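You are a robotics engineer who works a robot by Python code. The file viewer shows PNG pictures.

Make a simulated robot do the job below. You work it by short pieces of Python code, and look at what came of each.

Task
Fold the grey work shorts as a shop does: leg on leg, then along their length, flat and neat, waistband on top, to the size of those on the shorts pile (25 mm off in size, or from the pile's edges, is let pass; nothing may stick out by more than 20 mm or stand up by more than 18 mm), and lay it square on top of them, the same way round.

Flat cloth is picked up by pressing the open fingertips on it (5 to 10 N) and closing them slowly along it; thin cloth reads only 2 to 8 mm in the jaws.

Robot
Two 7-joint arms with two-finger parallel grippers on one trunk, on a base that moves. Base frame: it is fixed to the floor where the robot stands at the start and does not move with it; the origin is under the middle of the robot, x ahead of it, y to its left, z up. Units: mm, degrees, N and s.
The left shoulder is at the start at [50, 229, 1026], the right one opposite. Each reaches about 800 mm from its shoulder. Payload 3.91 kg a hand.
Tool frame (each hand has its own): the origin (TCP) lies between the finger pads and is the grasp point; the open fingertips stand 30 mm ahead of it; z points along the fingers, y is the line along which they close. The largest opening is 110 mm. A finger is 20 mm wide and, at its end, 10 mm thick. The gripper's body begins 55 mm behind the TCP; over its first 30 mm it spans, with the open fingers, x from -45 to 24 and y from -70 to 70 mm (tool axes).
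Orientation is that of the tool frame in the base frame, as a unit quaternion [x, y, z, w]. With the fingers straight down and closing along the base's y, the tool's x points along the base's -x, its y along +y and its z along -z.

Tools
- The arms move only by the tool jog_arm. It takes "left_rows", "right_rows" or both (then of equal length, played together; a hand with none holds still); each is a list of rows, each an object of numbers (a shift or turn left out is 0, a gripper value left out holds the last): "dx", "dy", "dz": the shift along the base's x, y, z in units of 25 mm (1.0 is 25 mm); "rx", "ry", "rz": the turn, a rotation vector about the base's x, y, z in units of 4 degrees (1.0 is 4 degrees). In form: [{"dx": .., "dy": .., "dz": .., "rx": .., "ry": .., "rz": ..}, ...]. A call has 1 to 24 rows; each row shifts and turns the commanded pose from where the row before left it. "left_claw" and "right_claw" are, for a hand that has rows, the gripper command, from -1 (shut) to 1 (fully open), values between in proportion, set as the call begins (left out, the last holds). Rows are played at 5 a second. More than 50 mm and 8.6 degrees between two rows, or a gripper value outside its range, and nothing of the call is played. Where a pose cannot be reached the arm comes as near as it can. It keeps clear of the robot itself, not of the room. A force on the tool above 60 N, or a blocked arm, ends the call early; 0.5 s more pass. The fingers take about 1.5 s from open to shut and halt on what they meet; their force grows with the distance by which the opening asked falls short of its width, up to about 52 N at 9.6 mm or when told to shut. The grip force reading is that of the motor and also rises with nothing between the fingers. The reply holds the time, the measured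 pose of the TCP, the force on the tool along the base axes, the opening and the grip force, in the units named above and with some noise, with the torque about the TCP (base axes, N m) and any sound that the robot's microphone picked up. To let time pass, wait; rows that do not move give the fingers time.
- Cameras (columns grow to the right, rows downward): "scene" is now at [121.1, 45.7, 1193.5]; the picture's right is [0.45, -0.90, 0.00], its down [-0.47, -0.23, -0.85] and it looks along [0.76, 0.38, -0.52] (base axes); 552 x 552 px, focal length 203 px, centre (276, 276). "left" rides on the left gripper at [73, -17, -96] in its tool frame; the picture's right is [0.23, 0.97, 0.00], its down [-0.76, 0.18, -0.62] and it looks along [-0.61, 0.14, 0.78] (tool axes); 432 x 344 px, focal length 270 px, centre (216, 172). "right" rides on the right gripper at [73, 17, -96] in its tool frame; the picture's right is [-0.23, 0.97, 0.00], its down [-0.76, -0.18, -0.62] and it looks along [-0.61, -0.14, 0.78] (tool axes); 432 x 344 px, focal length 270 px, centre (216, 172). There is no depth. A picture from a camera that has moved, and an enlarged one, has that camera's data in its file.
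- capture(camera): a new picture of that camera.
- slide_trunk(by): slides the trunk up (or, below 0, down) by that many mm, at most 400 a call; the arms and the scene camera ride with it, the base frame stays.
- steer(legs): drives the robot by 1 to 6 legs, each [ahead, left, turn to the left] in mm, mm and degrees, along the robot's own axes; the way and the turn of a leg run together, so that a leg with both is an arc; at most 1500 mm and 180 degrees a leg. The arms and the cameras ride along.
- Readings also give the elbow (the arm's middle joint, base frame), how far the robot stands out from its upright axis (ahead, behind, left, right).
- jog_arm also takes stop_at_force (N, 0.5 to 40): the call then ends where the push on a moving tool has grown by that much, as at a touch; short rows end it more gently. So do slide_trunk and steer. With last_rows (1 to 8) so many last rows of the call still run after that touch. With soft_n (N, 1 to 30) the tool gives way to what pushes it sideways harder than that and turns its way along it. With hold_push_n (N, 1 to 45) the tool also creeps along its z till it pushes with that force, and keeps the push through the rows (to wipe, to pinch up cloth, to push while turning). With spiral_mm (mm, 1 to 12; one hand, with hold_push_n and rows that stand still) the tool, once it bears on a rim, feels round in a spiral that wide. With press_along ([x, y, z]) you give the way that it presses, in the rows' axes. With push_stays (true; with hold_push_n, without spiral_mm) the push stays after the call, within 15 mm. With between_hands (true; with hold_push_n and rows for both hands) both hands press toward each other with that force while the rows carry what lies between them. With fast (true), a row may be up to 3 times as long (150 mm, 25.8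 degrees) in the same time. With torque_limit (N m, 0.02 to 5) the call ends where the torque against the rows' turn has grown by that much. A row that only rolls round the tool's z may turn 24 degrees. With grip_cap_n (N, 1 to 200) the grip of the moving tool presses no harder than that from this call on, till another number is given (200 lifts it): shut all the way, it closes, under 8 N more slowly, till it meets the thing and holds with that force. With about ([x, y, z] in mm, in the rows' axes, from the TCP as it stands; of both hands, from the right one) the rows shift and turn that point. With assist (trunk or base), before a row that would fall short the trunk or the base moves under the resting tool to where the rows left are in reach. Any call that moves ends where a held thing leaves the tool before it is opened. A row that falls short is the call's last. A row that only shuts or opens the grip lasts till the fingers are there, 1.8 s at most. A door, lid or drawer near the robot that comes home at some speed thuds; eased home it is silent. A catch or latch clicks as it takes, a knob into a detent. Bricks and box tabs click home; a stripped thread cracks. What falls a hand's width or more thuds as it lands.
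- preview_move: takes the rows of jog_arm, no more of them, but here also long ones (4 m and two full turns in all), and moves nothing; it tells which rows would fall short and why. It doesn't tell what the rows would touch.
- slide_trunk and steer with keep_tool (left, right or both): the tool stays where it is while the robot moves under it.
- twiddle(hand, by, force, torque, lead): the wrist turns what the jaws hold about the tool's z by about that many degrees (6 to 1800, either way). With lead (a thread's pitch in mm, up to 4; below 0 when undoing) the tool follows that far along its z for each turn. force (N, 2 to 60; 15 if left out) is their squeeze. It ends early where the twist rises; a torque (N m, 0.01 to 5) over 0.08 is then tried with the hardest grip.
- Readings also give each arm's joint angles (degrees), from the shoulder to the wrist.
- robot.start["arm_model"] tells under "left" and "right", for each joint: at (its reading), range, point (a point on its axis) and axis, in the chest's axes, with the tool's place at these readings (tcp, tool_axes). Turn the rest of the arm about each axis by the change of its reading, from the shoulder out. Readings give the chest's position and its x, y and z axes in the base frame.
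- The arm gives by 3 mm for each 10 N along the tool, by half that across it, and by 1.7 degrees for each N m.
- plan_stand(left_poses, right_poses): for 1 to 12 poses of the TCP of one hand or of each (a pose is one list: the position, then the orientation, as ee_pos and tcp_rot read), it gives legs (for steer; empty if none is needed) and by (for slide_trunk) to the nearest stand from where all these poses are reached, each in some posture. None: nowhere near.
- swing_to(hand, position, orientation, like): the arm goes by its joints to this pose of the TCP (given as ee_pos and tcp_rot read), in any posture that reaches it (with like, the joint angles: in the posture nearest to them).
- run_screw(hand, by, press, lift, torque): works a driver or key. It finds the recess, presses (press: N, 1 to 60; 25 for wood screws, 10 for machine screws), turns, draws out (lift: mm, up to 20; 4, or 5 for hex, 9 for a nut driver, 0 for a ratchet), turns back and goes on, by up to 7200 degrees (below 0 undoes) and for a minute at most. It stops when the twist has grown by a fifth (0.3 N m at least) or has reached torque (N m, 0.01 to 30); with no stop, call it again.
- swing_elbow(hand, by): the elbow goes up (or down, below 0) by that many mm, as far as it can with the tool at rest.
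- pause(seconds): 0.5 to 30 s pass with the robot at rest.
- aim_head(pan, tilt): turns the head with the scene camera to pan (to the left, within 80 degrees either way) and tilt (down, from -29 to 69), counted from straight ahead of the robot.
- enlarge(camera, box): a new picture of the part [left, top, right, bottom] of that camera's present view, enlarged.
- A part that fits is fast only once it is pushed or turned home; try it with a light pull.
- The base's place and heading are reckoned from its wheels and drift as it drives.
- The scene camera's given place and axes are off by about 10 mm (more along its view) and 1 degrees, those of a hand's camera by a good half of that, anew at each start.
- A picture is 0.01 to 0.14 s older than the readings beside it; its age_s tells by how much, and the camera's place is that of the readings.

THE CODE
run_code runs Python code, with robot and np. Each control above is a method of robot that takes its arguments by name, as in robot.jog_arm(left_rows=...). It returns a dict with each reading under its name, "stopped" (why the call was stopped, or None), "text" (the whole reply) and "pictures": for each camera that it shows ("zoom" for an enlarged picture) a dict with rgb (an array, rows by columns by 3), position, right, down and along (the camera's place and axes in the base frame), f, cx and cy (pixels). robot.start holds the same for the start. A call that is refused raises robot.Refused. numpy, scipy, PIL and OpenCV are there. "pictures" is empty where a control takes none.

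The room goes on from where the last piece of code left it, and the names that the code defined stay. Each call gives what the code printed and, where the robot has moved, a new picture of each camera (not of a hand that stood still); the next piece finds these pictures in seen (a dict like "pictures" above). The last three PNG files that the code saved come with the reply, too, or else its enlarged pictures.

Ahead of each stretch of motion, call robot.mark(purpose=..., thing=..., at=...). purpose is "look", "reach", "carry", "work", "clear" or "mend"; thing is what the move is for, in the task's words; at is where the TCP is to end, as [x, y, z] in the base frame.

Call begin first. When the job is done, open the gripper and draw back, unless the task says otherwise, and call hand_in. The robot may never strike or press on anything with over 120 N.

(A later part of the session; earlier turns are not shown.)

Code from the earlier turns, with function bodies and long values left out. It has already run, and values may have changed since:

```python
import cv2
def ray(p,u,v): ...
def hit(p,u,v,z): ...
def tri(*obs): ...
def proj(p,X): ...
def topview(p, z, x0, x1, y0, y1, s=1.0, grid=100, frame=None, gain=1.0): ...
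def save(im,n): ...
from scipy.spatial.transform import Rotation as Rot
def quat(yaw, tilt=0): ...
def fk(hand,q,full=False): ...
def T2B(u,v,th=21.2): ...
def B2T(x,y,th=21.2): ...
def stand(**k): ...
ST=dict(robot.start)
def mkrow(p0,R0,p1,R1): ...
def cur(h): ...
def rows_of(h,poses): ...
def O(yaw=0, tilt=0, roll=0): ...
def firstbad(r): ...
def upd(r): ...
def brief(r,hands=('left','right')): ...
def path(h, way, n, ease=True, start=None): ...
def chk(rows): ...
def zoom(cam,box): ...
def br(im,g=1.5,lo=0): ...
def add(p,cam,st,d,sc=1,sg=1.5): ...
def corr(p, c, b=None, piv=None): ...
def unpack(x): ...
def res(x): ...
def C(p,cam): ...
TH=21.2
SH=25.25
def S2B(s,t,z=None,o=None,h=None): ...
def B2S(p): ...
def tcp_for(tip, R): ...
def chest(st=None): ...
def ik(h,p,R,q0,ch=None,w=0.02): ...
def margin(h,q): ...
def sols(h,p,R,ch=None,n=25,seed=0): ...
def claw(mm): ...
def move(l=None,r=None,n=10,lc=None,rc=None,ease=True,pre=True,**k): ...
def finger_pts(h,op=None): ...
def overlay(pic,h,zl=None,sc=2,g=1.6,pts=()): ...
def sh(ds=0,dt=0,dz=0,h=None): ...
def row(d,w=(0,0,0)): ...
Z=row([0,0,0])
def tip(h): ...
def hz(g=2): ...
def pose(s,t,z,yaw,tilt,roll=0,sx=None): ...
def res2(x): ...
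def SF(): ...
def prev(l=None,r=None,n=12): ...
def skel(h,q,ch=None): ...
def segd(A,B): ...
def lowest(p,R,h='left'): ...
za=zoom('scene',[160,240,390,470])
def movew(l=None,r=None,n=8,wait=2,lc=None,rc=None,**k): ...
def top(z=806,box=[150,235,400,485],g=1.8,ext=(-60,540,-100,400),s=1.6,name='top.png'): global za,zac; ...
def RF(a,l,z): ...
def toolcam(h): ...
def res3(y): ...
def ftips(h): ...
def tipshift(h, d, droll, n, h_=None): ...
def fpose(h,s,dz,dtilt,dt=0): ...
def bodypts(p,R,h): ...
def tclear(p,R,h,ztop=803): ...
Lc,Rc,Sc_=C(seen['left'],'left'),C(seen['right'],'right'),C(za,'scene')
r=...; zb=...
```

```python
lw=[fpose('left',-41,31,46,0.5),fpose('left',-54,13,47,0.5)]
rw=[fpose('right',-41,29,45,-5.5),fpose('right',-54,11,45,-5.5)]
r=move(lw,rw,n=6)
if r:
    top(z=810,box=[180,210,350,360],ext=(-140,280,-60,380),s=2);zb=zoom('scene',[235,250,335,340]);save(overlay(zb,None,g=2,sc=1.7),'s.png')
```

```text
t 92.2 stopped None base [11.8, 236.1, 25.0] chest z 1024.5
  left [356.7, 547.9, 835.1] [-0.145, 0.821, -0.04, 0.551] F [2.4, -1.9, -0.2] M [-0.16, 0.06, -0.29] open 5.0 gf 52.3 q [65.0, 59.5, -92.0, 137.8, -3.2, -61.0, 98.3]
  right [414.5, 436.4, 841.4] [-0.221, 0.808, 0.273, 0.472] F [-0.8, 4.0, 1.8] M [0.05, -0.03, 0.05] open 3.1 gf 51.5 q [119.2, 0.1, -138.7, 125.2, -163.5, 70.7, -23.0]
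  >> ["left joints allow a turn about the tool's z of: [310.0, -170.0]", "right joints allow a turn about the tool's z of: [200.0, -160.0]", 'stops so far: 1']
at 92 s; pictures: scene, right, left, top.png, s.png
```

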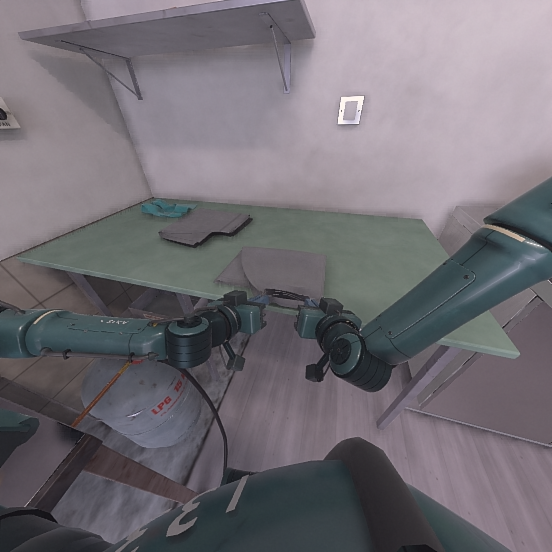

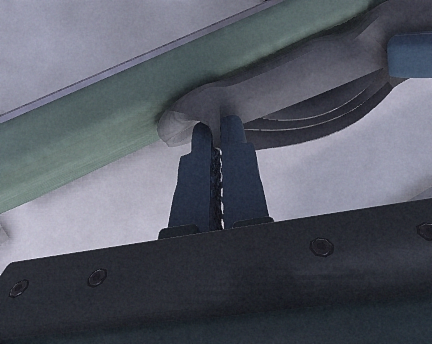

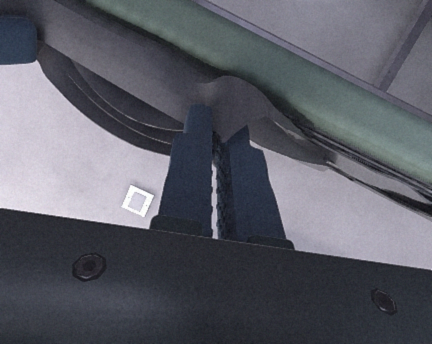

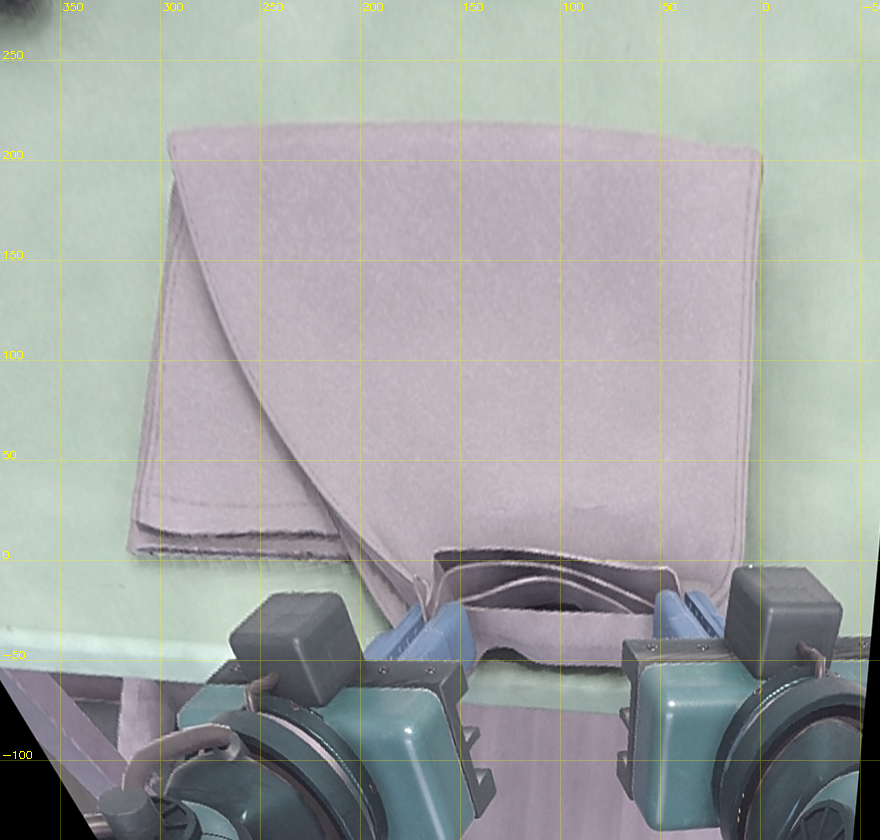

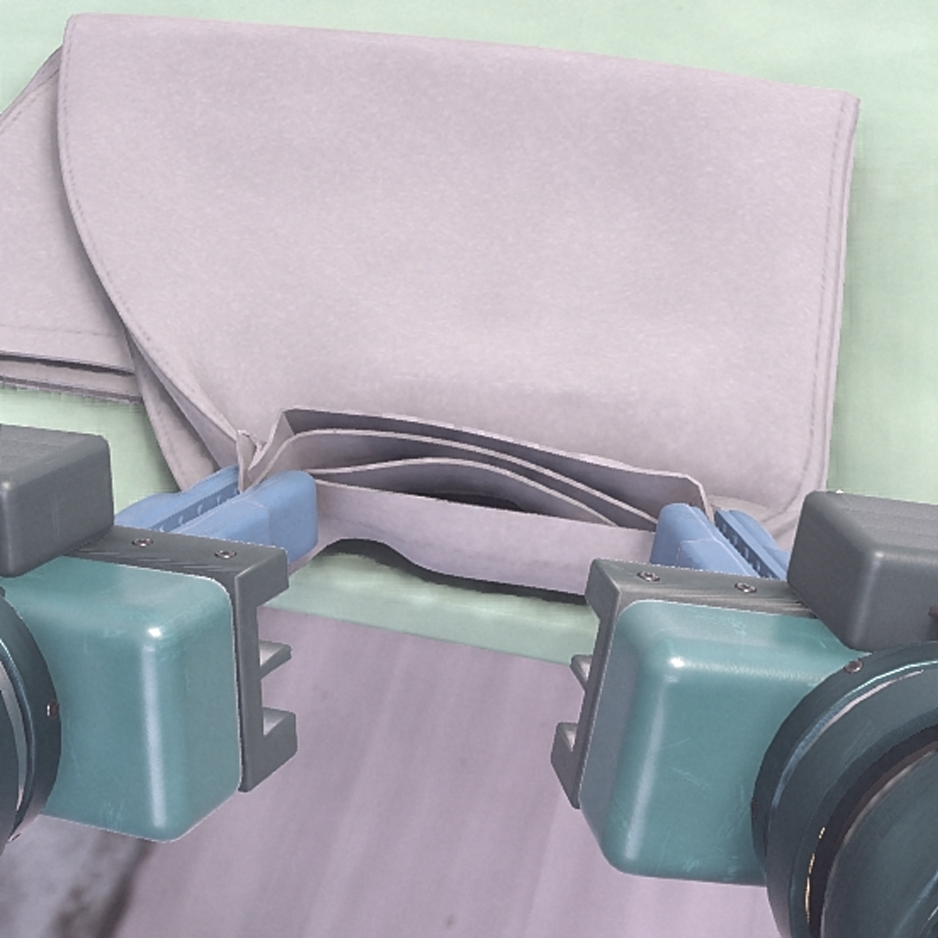

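```python
robot.mark(purpose="clear",thing="waistband of the grey work shorts",at=np.round(fpose('right',-90,25,35,-45)[0]).tolist())
lw=[fpose('left',-66,11,45,14),fpose('left',-88,14,40,38)]
rw=[fpose('right',-66,9,43,-19),fpose('right',-88,12,38,-43)]
r=movew(lw,rw,n=6,wait=2,lc=26,rc=26)
if r:
    top(z=808,box=[180,210,350,360],ext=(-140,280,-60,380),s=2);zb=zoom('scene',[225,240,345,345]);save(overlay(zb,None,g=2,sc=1.7),'s.png')
```

```text
t 95.5 stopped None base [11.8, 236.1, 25.0] chest z 1024.5
  left [312.8, 571.9, 836.5] [-0.163, 0.849, -0.048, 0.501] F [0.2, 1.3, 0.0] M [-0.13, 0.11, -0.2] open 25.9 gf 0.0 q [67.1, 70.9, -91.7, 143.8, 7.2, -56.1, 94.9]
  right [403.0, 386.4, 842.0] [-0.215, 0.843, 0.253, 0.423] F [0.1, 0.4, -0.1] M [-0.03, 0.01, -0.04] open 26.1 gf 0.1 q [119.9, 10.8, -136.7, 134.6, -160.8, 69.0, -28.8]
  >> ["left joints allow a turn about the tool's z of: [0.0, 0.0]", "right joints allow a turn about the tool's z of: [230.0, -160.0]", 'stops so far: 1']
at 96 s; pictures: scene, right, left, top.png, s.png
```

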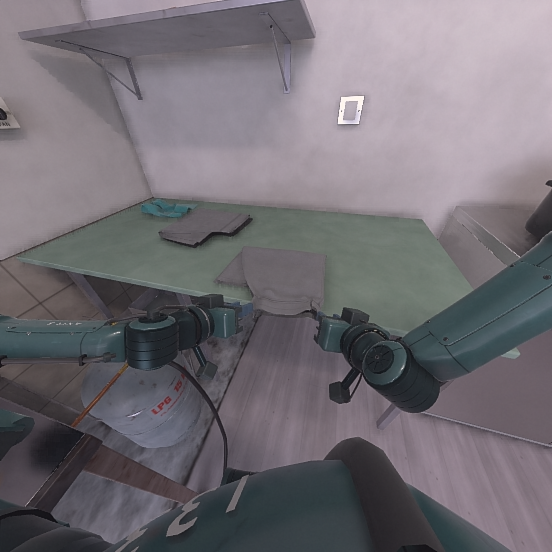

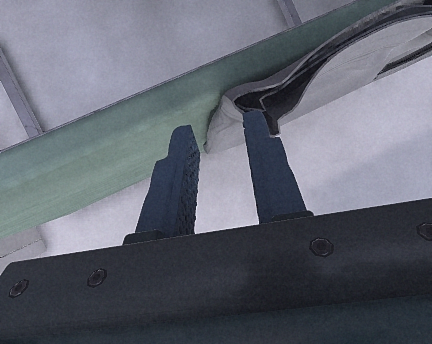

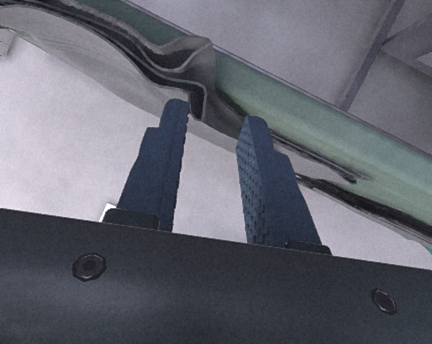

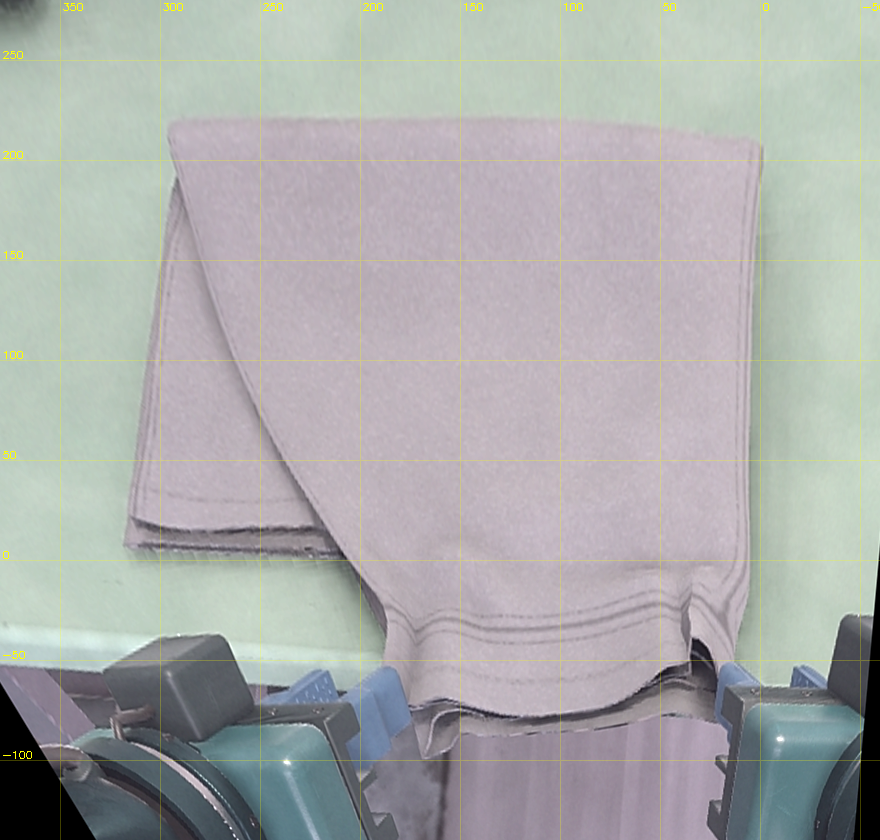

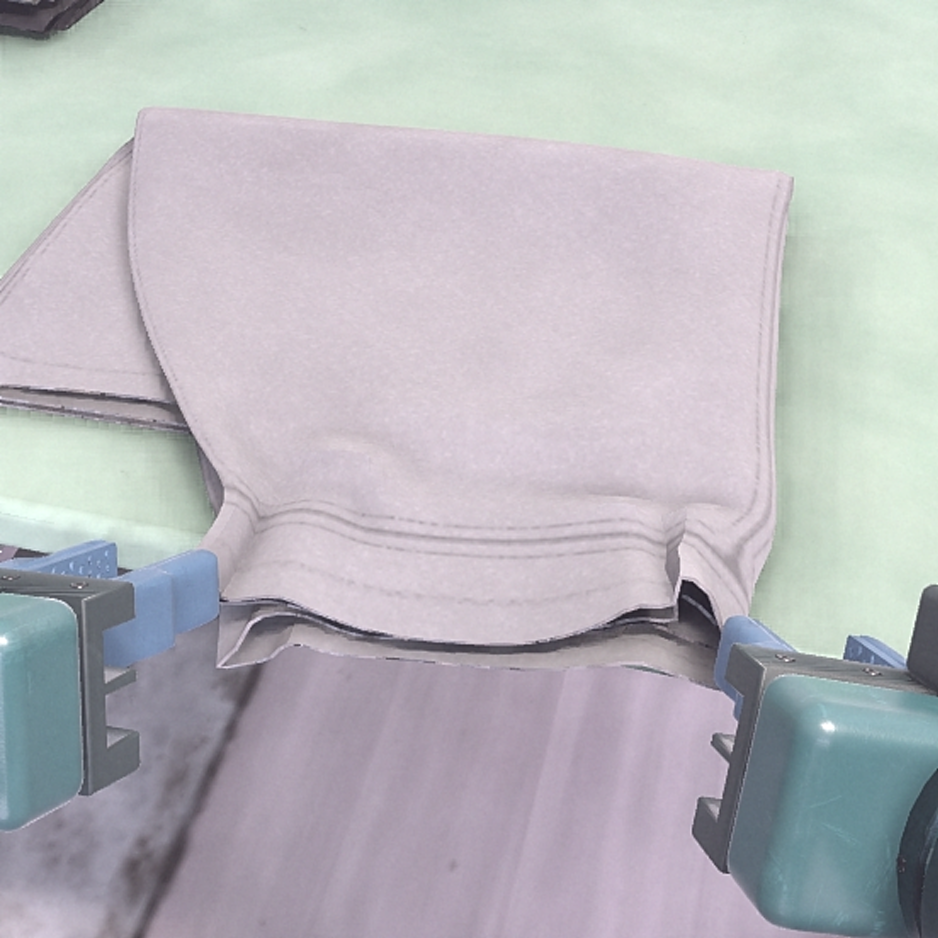

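```python
S8,L8,R8=seen['scene'],seen['left'],seen['right']
zl_=zoom('left',[40,0,280,170]);zr_=zoom('right',[190,0,432,180])
save(overlay(zl_,None,g=2.6)[::-1,::-1].copy(),'l.png');save(overlay(zr_,None,g=2.6)[::-1,::-1].copy(),'r.png')
Sc_=C(zb,'scene');Lc,Rc=C(L8,'left'),C(R8,'right')
print('ridge R',[ (B2S(X),e) for X,e in [tri((Sc_,683/1.7,580/1.7),(Rc,279,135))]])
print('L top end',[ (B2S(X),e) for X,e in [tri((Sc_,220/1.7,600/1.7),(Lc,200,119))]],'L low end',[ (B2S(X),e) for X,e in [tri((Sc_,218/1.7,667/1.7),(Lc,208,38))]])
```

```text
ridge R [(array([-71.5,  35.4, 841.1]), [0.2, 0.2])]
L top end [(array([-80.2, 177.6, 819.8]), [6.0, 6.0])] L low end [(array([-85.2, 172.8, 788.1]), [2.3, 2.3])]
at 96 s; pictures: l.png, r.png
```

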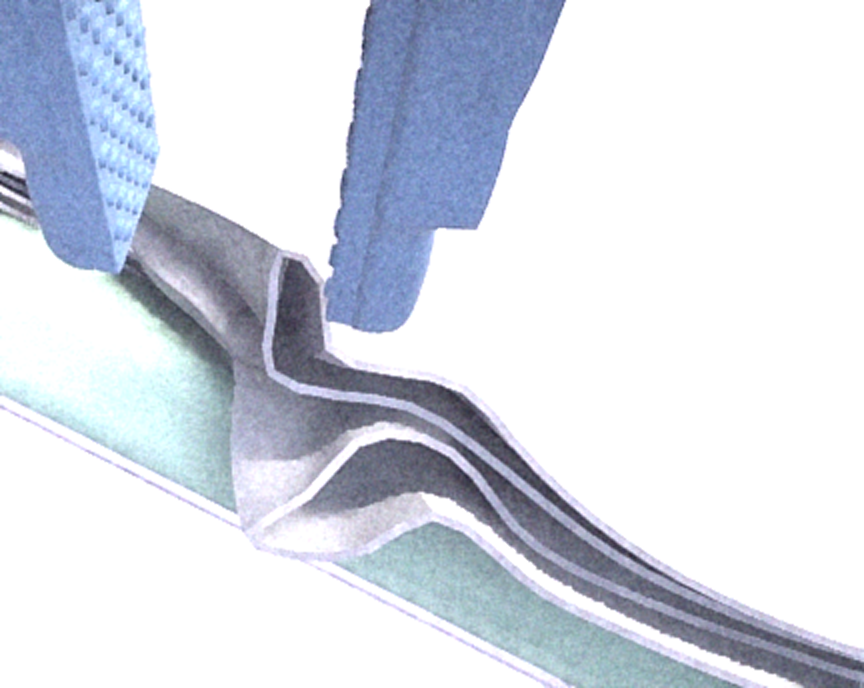

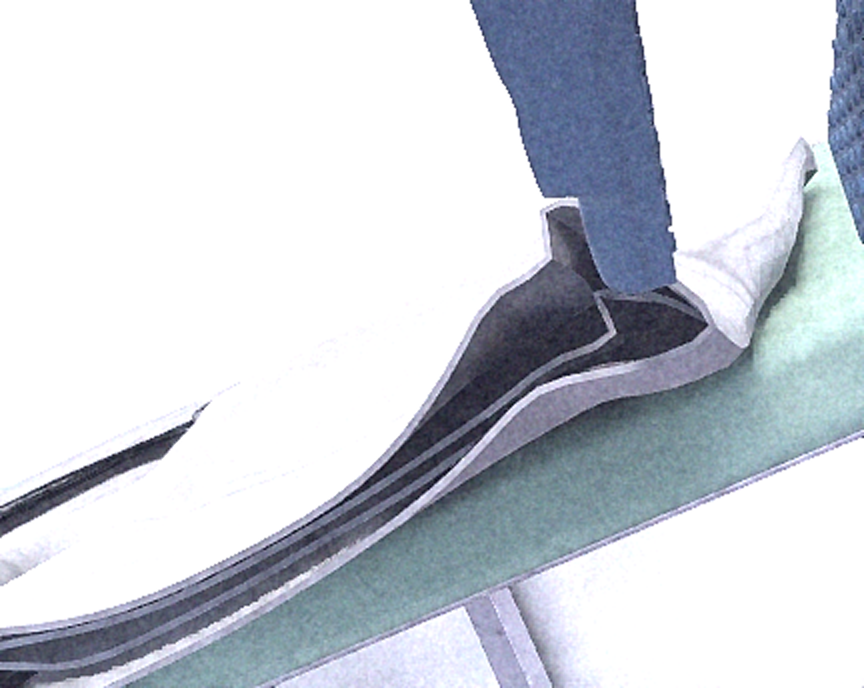

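```python
H0=ST['robot x, y, heading'][2]
op=ST['right_opening']
for z in (800,775):
  out=[]
  for l_ in (0,-60,-100,-130,-160,-190):
    as_=list(range(170,-10,-9))
    o=O(H0,-55)
    poses=[(RF(430,-100,900),O(H0,20)),(RF(380,l_,z+60),O(H0,-30))]
    for a_ in as_: poses.append((RF(a_,l_-op/2-5,z)-o.apply([0,0,30]),o))
    r=robot.preview_move(right_rows=rows_of('right',poses));fb=firstbad(r)
    out.append((l_,as_[fb[0]-3] if fb and fb[0]>2 else None,fb[1][:28] if fb else None))
  print(z,out)
# rigid plate with sliding friction, pulled at one point
from matplotlib.path import Path as MP
```

```text
800 [(0, 107, 'the arm would meet the robot'), (-60, 107, 'the arm would meet the robot'), (-100, 107, 'the arm would meet the robot'), (-130, 107, 'the arm would meet the robot'), (-160, 107, 'the arm would meet the robot'), (-190, 62, 'joint 4 at its end (1 is at ')]
775 [(0, 107, 'the arm would meet the robot'), (-60, 107, 'the arm would meet the robot'), (-100, 107, 'the arm would meet the robot'), (-130, 107, 'the arm would meet the robot'), (-160, 107, 'the arm would meet the robot'), (-190, 53, 'joint 4 at its end (1 is at ')]
Traceback (most recent call last):
  File "code66", line 15, in <module>
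    from matplotlib.path import Path as MP
ModuleNotFoundError: No module named 'matplotlib'
at 96 s; pictures: scene
```

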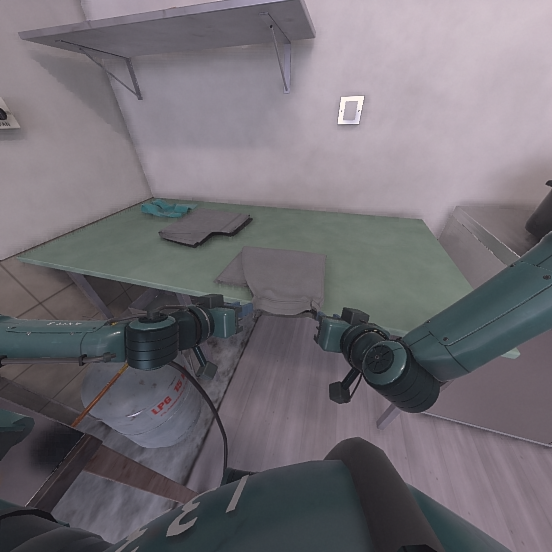

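```python
from scipy.optimize import minimize_scalar
legs_poly=np.array([(0,0),(0,290),(-200,316),(-200,38),(-20,15)],np.float32)
top_poly=np.array([(0,0),(0,290),(-100,268),(-180,228),(-235,190),(-280,188),(-280,5)],np.float32)
gx,gy=np.meshgrid(np.arange(-285,0,10.),np.arange(5,320,10.));GP=np.c_[gx.ravel(),gy.ravel()]
wgt=np.array([(cv2.pointPolygonTest(legs_poly,tuple(map(float,p)),False)>0)*1.+(cv2.pointPolygonTest(top_poly,tuple(map(float,p)),False)>0)*(1.5 if p[0]<-235 else 1.) for p in GP])
GP,wgt=GP[wgt>0],wgt[wgt>0];print('centre',np.average(GP,0,wgt))
def R2(d): c,s=np.cos(np.radians(d)),np.sin(np.radians(d));return np.array([[c,-s],[s,c]])
def pull(g,pts,hd,lift=30):
    # g: grip in packet frame; pts: grip path in table frame; returns the heading at the end
    w=wgt*np.clip((np.linalg.norm(GP-g,axis=1)-lift)/30,0,1)
    for a,b in zip(pts[:-1],pts[1:]):
        a,b=np.array(a,float),np.array(b,float);n=max(1,int(np.linalg.norm(b-a)/8));d=(b-a)/n
        for i in range(n):
            rr_=(GP-g)@R2(hd).T
            f=lambda om:(w*np.linalg.norm(d+om*np.c_[-rr_[:,1],rr_[:,0]],axis=1)).sum()
            hd+=np.degrees(minimize_scalar(f,bounds=(-.2,.2),method='bounded').x)
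    return hd
FT=np.array([1093,879.]);HT=85.7
for hd1,Rh in ((50,(1000,590)),(58,(1010,610)),(65,(1020,620))):
    F1=np.array(Rh)-R2(hd1)@[-20,40]
    for y in (80,100,120,140):
        g=np.array([-20,y]);a=F1+R2(hd1)@g;b=FT+R2(HT)@g
        print(hd1,'E1',np.round(F1+R2(hd1)@[0,290]),'F1',np.round(F1),y,np.round(a),np.round(b),round(pull(g,[a,b],hd1),1))
```

```text
centre [-119.92  140.28]
50 E1 [821. 766.] F1 [1043.  580.] 80 [969. 616.] [1012.  865.] 97.3
50 E1 [821. 766.] F1 [1043.  580.] 100 [954. 629.] [992. 867.] 91.0
50 E1 [821. 766.] F1 [1043.  580.] 120 [939. 641.] [972. 868.] 83.2
50 E1 [821. 766.] F1 [1043.  580.] 140 [923. 654.] [952. 870.] 74.5
58 E1 [809. 759.] F1 [1055.  606.] 80 [976. 631.] [1012.  865.] 99.2
58 E1 [809. 759.] F1 [1055.  606.] 100 [959. 642.] [992. 867.] 92.9
58 E1 [809. 759.] F1 [1055.  606.] 120 [942. 652.] [972. 868.] 85.0
58 E1 [809. 759.] F1 [1055.  606.] 140 [925. 663.] [952. 870.] 76.4
65 E1 [802. 744.] F1 [1065.  621.] 80 [984. 637.] [1012.  865.] 102.1
65 E1 [802. 744.] F1 [1065.  621.] 100 [966. 645.] [992. 867.] 95.7
65 E1 [802. 744.] F1 [1065.  621.] 120 [947. 654.] [972. 868.] 87.8
65 E1 [802. 744.] F1 [1065.  621.] 140 [929. 662.] [952. 870.] 79.1
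at 96 s; pictures: none, as the robot has not moved
```

```python
def tp(tipp,R): return (np.array(tipp,float)-R.apply([0,0,30]),R)
STAND=(402,283,14.0)
def inrobot(uv,st=STAND): return R2(-st[2])@(np.array(uv)-st[:2])
aL=inrobot(B2T(*S2B(197,256)));aR=inrobot(B2T(*S2B(192,72)));print(aL,aR)
yrel=SH-90-(STAND[2]+TH)
lw=[fpose('left',-92,55,30,45),tp(RF(aL[0],aL[1],895),O(H0+yrel,0,-16))]
rw=[fpose('right',-92,55,28,-50),tp(RF(aR[0],aR[1],895),O(H0+yrel,0,-16))]
a=dict(left_rows=rows_of('left',path('left',lw,20)),right_rows=rows_of('right',path('right',rw,20)))
print(chk(a['left_rows']),chk(a['right_rows']),robot.preview_move(**a)['text'])
print(min(round(tclear(*q,'left',815)) for q in path('left',lw,30)),min(round(tclear(*q,'right',815)) for q in path('right',rw,30)))
```

```text
[435.52 112.25] [398.8  -68.12]
(np.float64(20.922420730732803), np.float64(7.854880457970146)) (np.float64(22.269869831292493), np.float64(8.254485478168885)) left hand would fall short: row 1, 2 (row 1: joint 4 at its end (1 is at the shoulder); short by 20.0 mm and 3.0 degrees; another posture of the arm reaches the last pose; with assist the robot looks for a place from which the rows are in reach)
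81 76
at 96 s; pictures: scene
```

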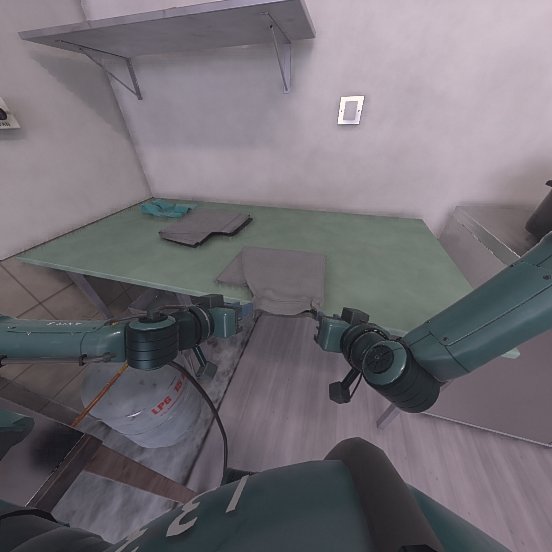

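```python
lw=[fpose('left',-86,30,18,46),fpose('left',-80,62,0,45),tp(RF(aL[0],aL[1],895),O(H0+yrel,0,-16))]
rw=[fpose('right',-88,30,18,-50),fpose('right',-88,62,0,-52),tp(RF(aR[0],aR[1],895),O(H0+yrel,0,-16))]
a=dict(left_rows=rows_of('left',path('left',lw,24)),right_rows=rows_of('right',path('right',rw,24)))
t=robot.preview_move(**a)['text'];print(chk(a['left_rows']),chk(a['right_rows']),t)
print(min(round(tclear(*q,'left',815)) for q in path('left',lw,30)),min(round(tclear(*q,'right',815)) for q in path('right',rw,30)))
if 'fall short' not in t and max(chk(a['left_rows'])[1],chk(a['right_rows'])[1])<8.6:
    robot.mark(purpose="reach",thing="fold edge of the grey work shorts",at=np.round(S2B(192,72,835)).tolist())
    r=upd(robot.jog_arm(**a,left_claw=claw(40),right_claw=claw(40)));brief(r)
    top(z=808,box=[180,210,350,360],ext=(-140,280,-60,380),s=2)
```

```text
(np.float64(15.687495276105645), np.float64(7.847462347356022)) (np.float64(14.14313172077168), np.float64(7.658346517362328)) every row is in reach
71 66
t 100.8 stopped None base [11.8, 236.1, 25.0] chest z 1023.8
  left [366.5, 522.1, 924.6] [0.605, 0.784, -0.111, -0.084] F [-0.3, -0.3, -0.1] M [0.05, -0.05, -0.01] open 40.0 gf 0.1 q [101.6, 27.4, -91.3, 87.8, 113.0, -104.3, -37.3]
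  right [412.8, 343.9, 923.7] [0.602, 0.786, -0.109, -0.086] F [0.2, 0.6, -0.1] M [-0.08, 0.02, 0.01] open 40.0 gf 0.1 q [128.6, 17.9, -126.6, 94.3, -37.3, 75.9, -27.7]
  >> ["left joints allow a turn about the tool's z of: [130.0, -230.0]", "right joints allow a turn about the tool's z of: [210.0, -160.0]", 'stops so far: 1']
at 101 s; pictures: scene, right, left, top.png
```

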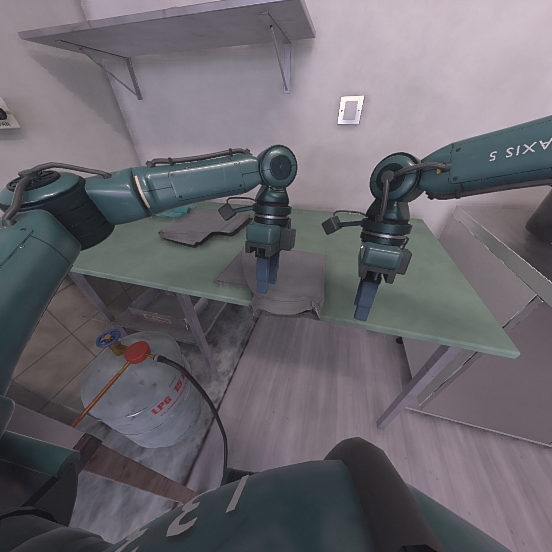

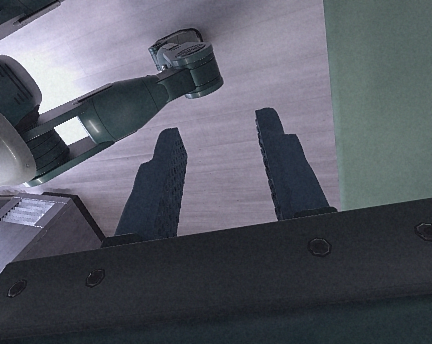

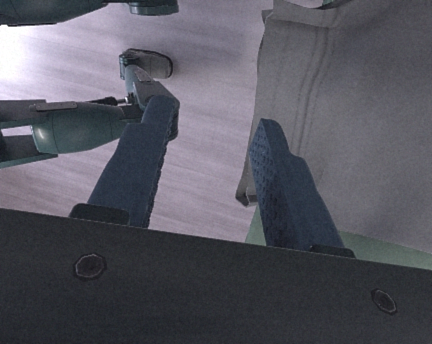

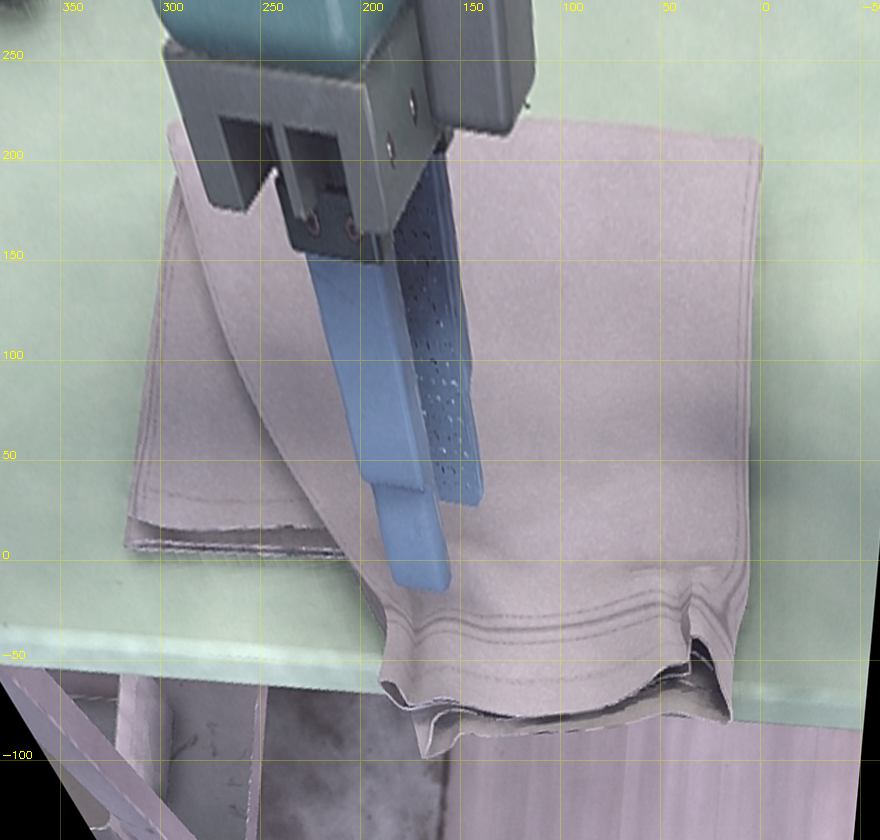

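```python
r=upd(robot.steer(legs=[[268,12,10.2],[32,26,0]]));brief(r)
print(B2T(*r['robot x, y, heading'][:2]),r['robot x, y, heading'][2]-TH)
```

```text
t 103.5 stopped None base [259.7, 423.1, 35.1] chest z 1023.8
  left [556.8, 769.2, 923.9] [0.532, 0.836, -0.118, -0.073] F [-0.4, -0.2, 0.1] M [0.03, -0.06, 0.01] open 40.0 gf 0.1 q [101.5, 27.4, -91.3, 87.8, 112.9, -104.2, -37.3]
  right [633.1, 601.8, 923.4] [0.528, 0.838, -0.117, -0.076] F [-0.1, 0.5, -0.2] M [-0.07, -0.01, 0.01] open 40.0 gf 0.0 q [128.6, 17.8, -126.6, 94.4, -37.3, 75.8, -27.7]
  >> ['stops so far: 1']
[np.float64(395.12784677740177), np.float64(300.5522994439639)] 13.900000000000002
at 103 s; pictures: scene, right, left
```

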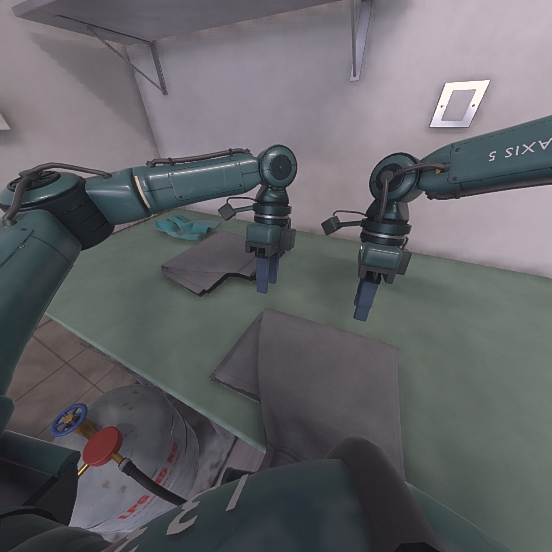

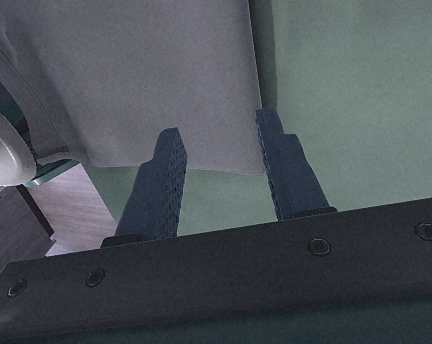

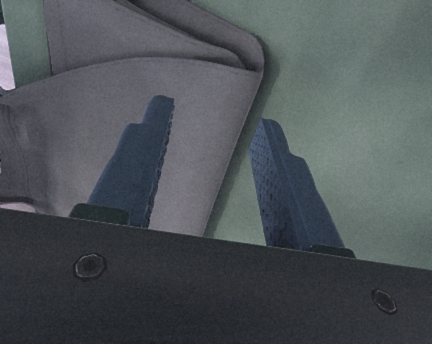

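```python
S9,L9,R9=seen['scene'],seen['left'],seen['right']
TF_=(0,0,TH)
def UV(P): return np.round(np.r_[B2T(*P[:2]),P[2:]],1)
zl_=zoom('left',[150,0,330,143]);save(overlay(zl_,None,g=2.4),'l.png')
zs_=zoom('scene',[200,285,420,505]);save(topview(C(zs_,'scene'),812,500,900,170,620,2,frame=TF_,gain=1.7,grid=50),'top.png')
zp9=zoom('scene',[150,200,270,320]);save(topview(C(zp9,'scene'),824,700,1150,550,1000,2,frame=TF_,gain=1.6,grid=50),'pile.png')
Lc,Rc,Sc_=C(L9,'left'),C(R9,'right'),C(S9,'scene')
for z in (806,812,818):
    print(z,'L',[UV(hit(Lc,*q,z)) for q in [(264,70),(235,152),(206,236)]],'R',[UV(hit(Rc,*q,z)) for q in [(249,0),(258,95),(266,174)]])
X,e=tri((Lc,262,70),(Sc_,264,310));print(UV(X),e)
X,e=tri((Rc,266,174),(Sc_,399,349));print(UV(X),e)
```

```text
806 L [array([796.8, 523.1, 806. ]), array([801.6, 448.2, 806. ]), array([810.2, 325. , 806. ])] R [array([804.8, 379.9, 806. ]), array([806.7, 312.5, 806. ]), array([809.6, 227. , 806. ])]
812 L [array([796.9, 524.8, 812. ]), array([801.5, 452. , 812. ]), array([809.9, 332.3, 812. ])] R [array([806. , 380.7, 812. ]), array([807.8, 315.3, 812. ]), array([810.7, 232.2, 812. ])]
818 L [array([797. , 526.4, 818. ]), array([801.5, 455.8, 818. ]), array([809.6, 339.7, 818. ])] R [array([807.2, 381.5, 818. ]), array([809. , 318.1, 818. ]), array([811.7, 237.5, 818. ])]
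[794.3 527.3 817.6] [2.0, 2.0]
[811.6 240.5 819.4] [1.4, 1.4]
at 103 s; pictures: l.png, top.png, pile.png
```

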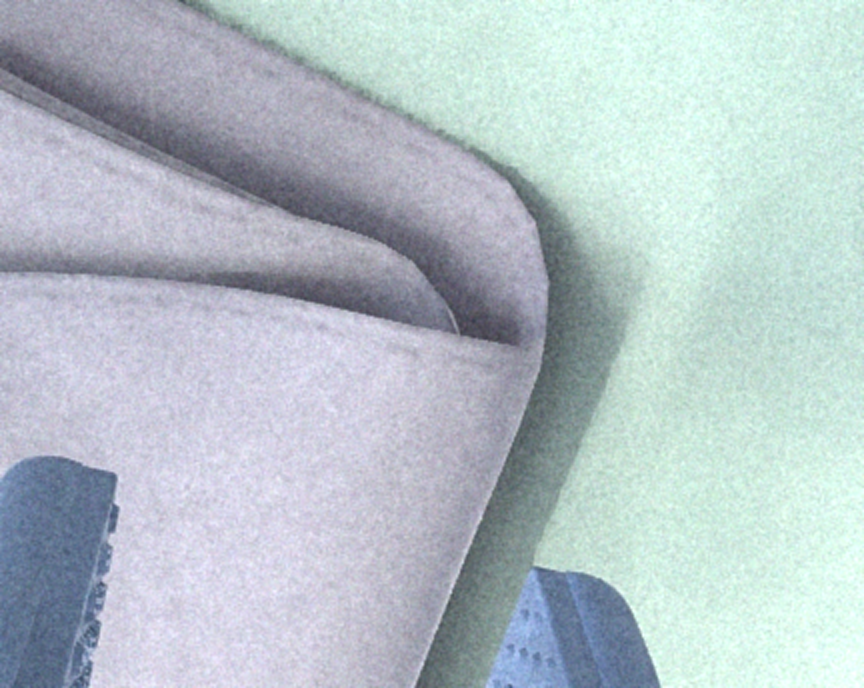

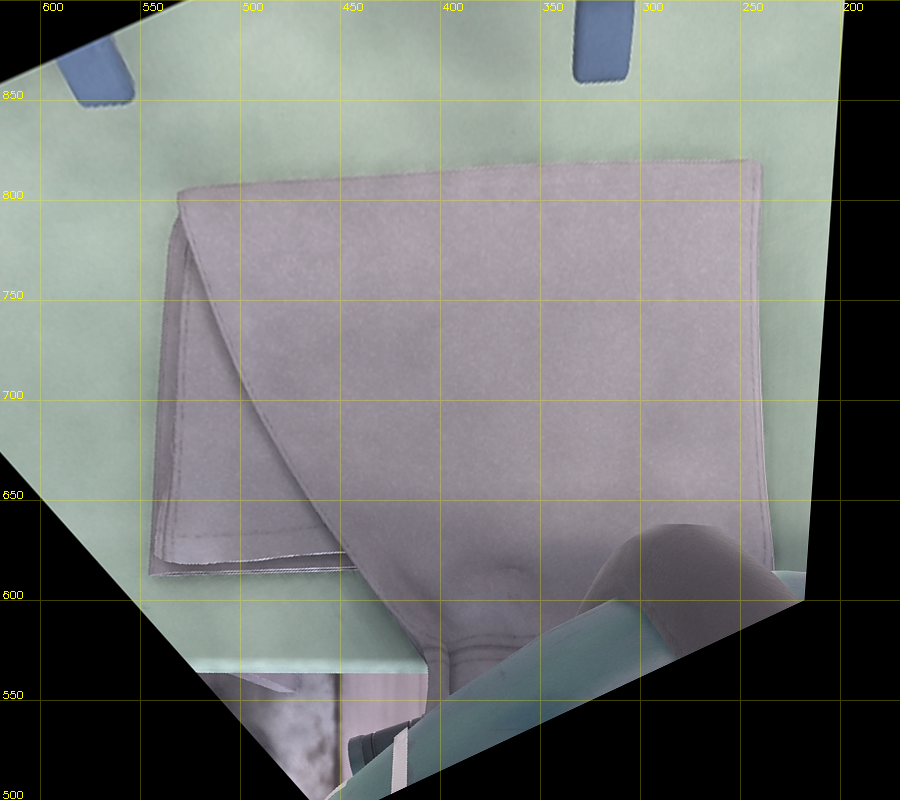

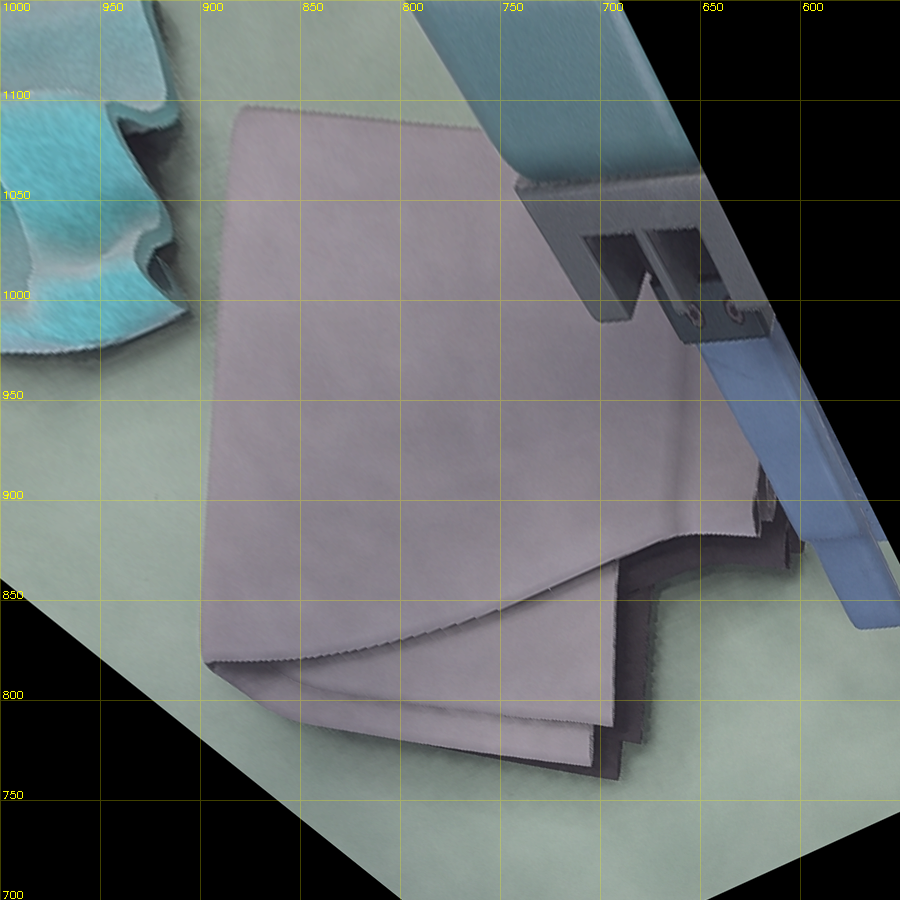

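```python
def W3(u,v,z): return np.r_[T2B(u,v),z]
def fo(hd,roll=0,tilt=0): return O(TH+hd-90,tilt,roll)   # closing along the packet's heading hd (table frame); roll<0: tips trail
def tipc(h): p,R=cur(h);return p+R.apply([0,0,30])
lw=[tp(W3(786,492,845),fo(3,-16)),tp(W3(786,491,811),fo(3,-16))]
rw=[tp(W3(795,309,849),fo(3,-16)),tp(W3(795,308,815),fo(3,-16))]
r=move(lw,rw,n=8)
if r:
    r=upd(robot.jog_arm(left_rows=[Z]*7,right_rows=[Z]*7,hold_push_n=6,press_along=[0,0,-1]));brief(r)
    def ft(h):
        p,R=cur(h);op=ST[h+'_opening'];return [UV(p+R.apply([0,sy*op/2,30])) for sy in(1,-1)]
    print(ft('left'),ft('right'));hz(2.4)
```

```text
t 105.5 stopped None base [259.8, 423.3, 35.1] chest z 1023.7
  left [562.7, 745.5, 839.6] [0.539, 0.831, -0.117, -0.075] F [0.0, -0.5, 0.0] M [0.08, -0.03, -0.02] open 40.0 gf 0.1 q [93.2, 25.1, -94.7, 90.2, 106.0, -96.0, -35.8]
  right [637.2, 578.3, 844.5] [0.536, 0.833, -0.115, -0.076] F [0.0, 0.4, 0.1] M [-0.05, 0.0, 0.01] open 40.0 gf 0.0 q [118.8, 23.2, -126.3, 101.1, -49.6, 68.6, -22.4]
  >> ["left joints allow a turn about the tool's z of: [130.0, -230.0]", "right joints allow a turn about the tool's z of: [210.0, -160.0]", 'stops so far: 1']
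t 107.2 stopped None base [259.7, 423.3, 35.1] chest z 1023.9
  left [562.6, 745.2, 834.3] [0.539, 0.831, -0.115, -0.074] F [-0.9, 0.0, 6.4] M [0.14, -0.08, 0.02] open 39.8 gf 0.1 q [92.7, 25.1, -94.9, 90.4, 105.2, -95.5, -35.8]
  right [637.1, 578.3, 839.5] [0.537, 0.833, -0.113, -0.074] F [-0.4, 0.0, 5.2] M [-0.1, -0.09, -0.01] open 39.9 gf 0.0 q [118.2, 23.0, -126.6, 101.1, -50.2, 68.0, -22.2]
  >> ["left joints allow a turn about the tool's z of: [130.0, -230.0]", "right joints allow a turn about the tool's z of: [210.0, -160.0]", 'stops so far: 1']
[array([805. , 491.8, 800. ]), array([766.8, 489.9, 810.8])] [array([814.3, 309.5, 805.3]), array([775.9, 307.3, 815.9])]
at 107 s; pictures: scene, right, left, l.png, r.png
```

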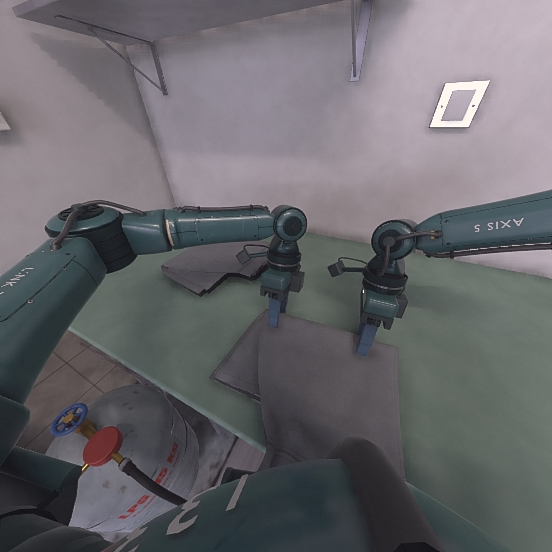

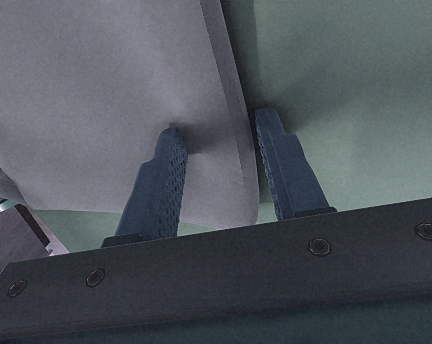

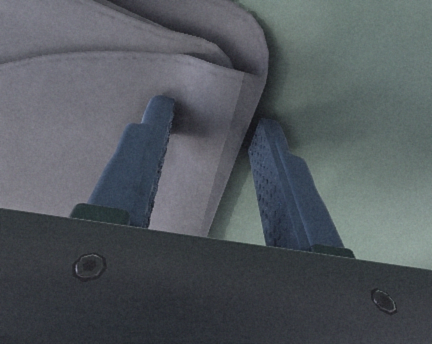

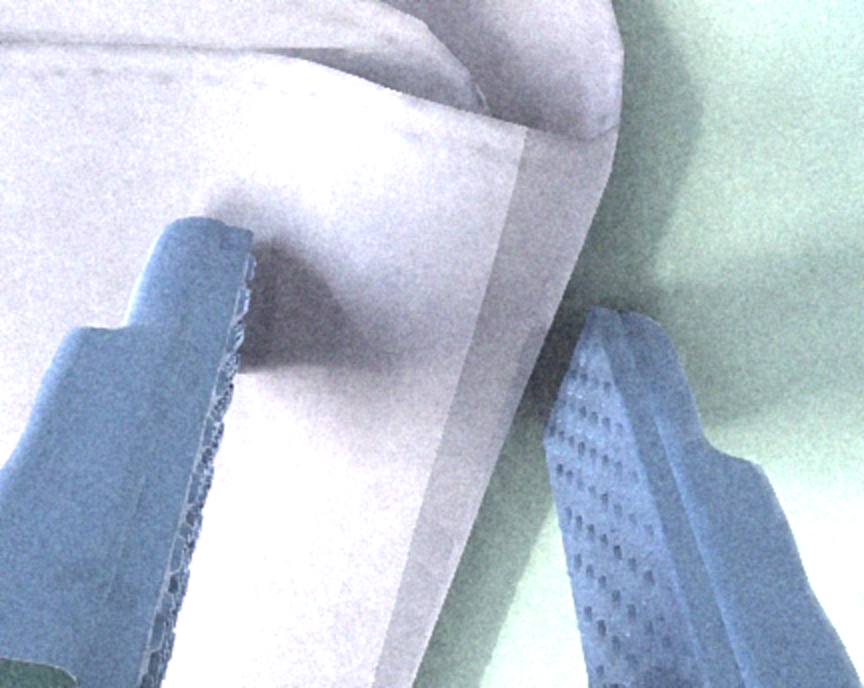

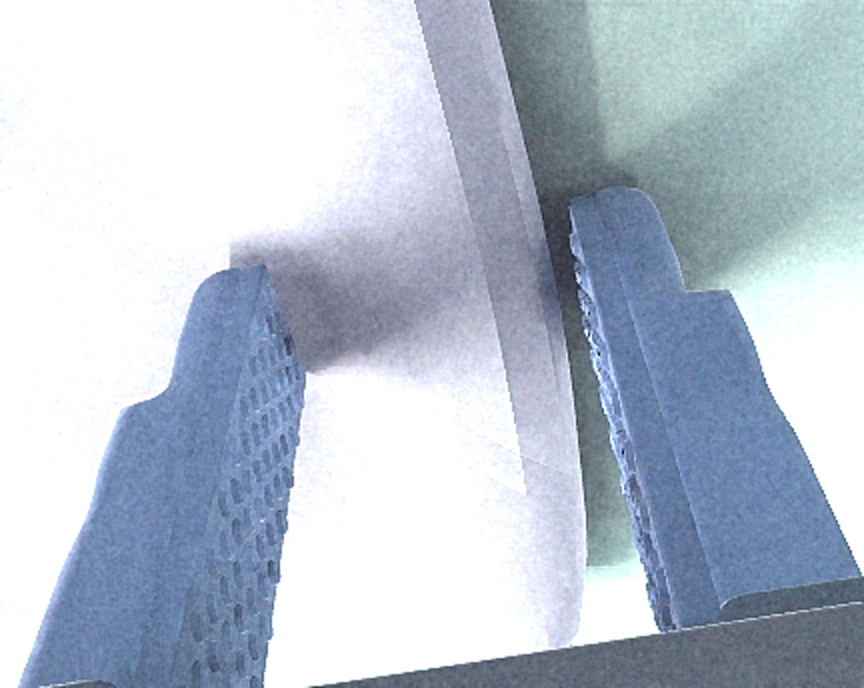

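```python
def tshift(h,d,droll,n,hd):
    p,R=cur(h);t0=tipc(h);out=[];ax=sh(1,0,0,TH+hd-90);pp,RR_=p,R
    for i in range(1,n+1):
        Q=Rot.from_rotvec(ax*np.radians(droll*i/n));p1=t0+np.array(d)*i/n+Q.apply(p-t0);R1=Q*R
        out.append(mkrow(pp,RR_,p1,R1));pp,RR_=p1,R1
    return out
d=sh(-8,0,0,TH+3)
r=upd(robot.jog_arm(left_rows=tshift('left',d,-6,2,3)+[Z],right_rows=tshift('right',d,-6,2,3)+[Z],left_claw=claw(24),right_claw=claw(24),hold_push_n=6,press_along=[0,0,-1]));brief(r)
print(ft('left'),ft('right'));hz(2.0)
```

```text
t 108.3 stopped None base [259.8, 423.3, 35.1] chest z 1024.0
  left [560.6, 744.3, 833.3] [0.534, 0.825, -0.156, -0.1] F [5.7, 2.9, 6.6] M [0.27, -0.3, -0.07] open 24.1 gf 2.3 q [91.6, 23.4, -94.7, 86.1, 108.6, -99.1, -37.5]
  right [634.7, 577.0, 838.5] [0.536, 0.824, -0.154, -0.099] F [4.8, 1.9, 7.4] M [0.01, -0.2, -0.01] open 24.1 gf 1.3 q [115.7, 23.1, -125.5, 97.9, -46.4, 71.9, -24.7]
  >> ["left joints allow a turn about the tool's z of: [130.0, -230.0]", "right joints allow a turn about the tool's z of: [210.0, -160.0]", 'stops so far: 1']
[array([792.1, 491.2, 801. ]), array([769.7, 490. , 809.7])] [array([800.8, 308.4, 806.2]), array([778.4, 307.3, 814.8])]
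at 108 s; pictures: scene, right, left, l.png, r.png
```

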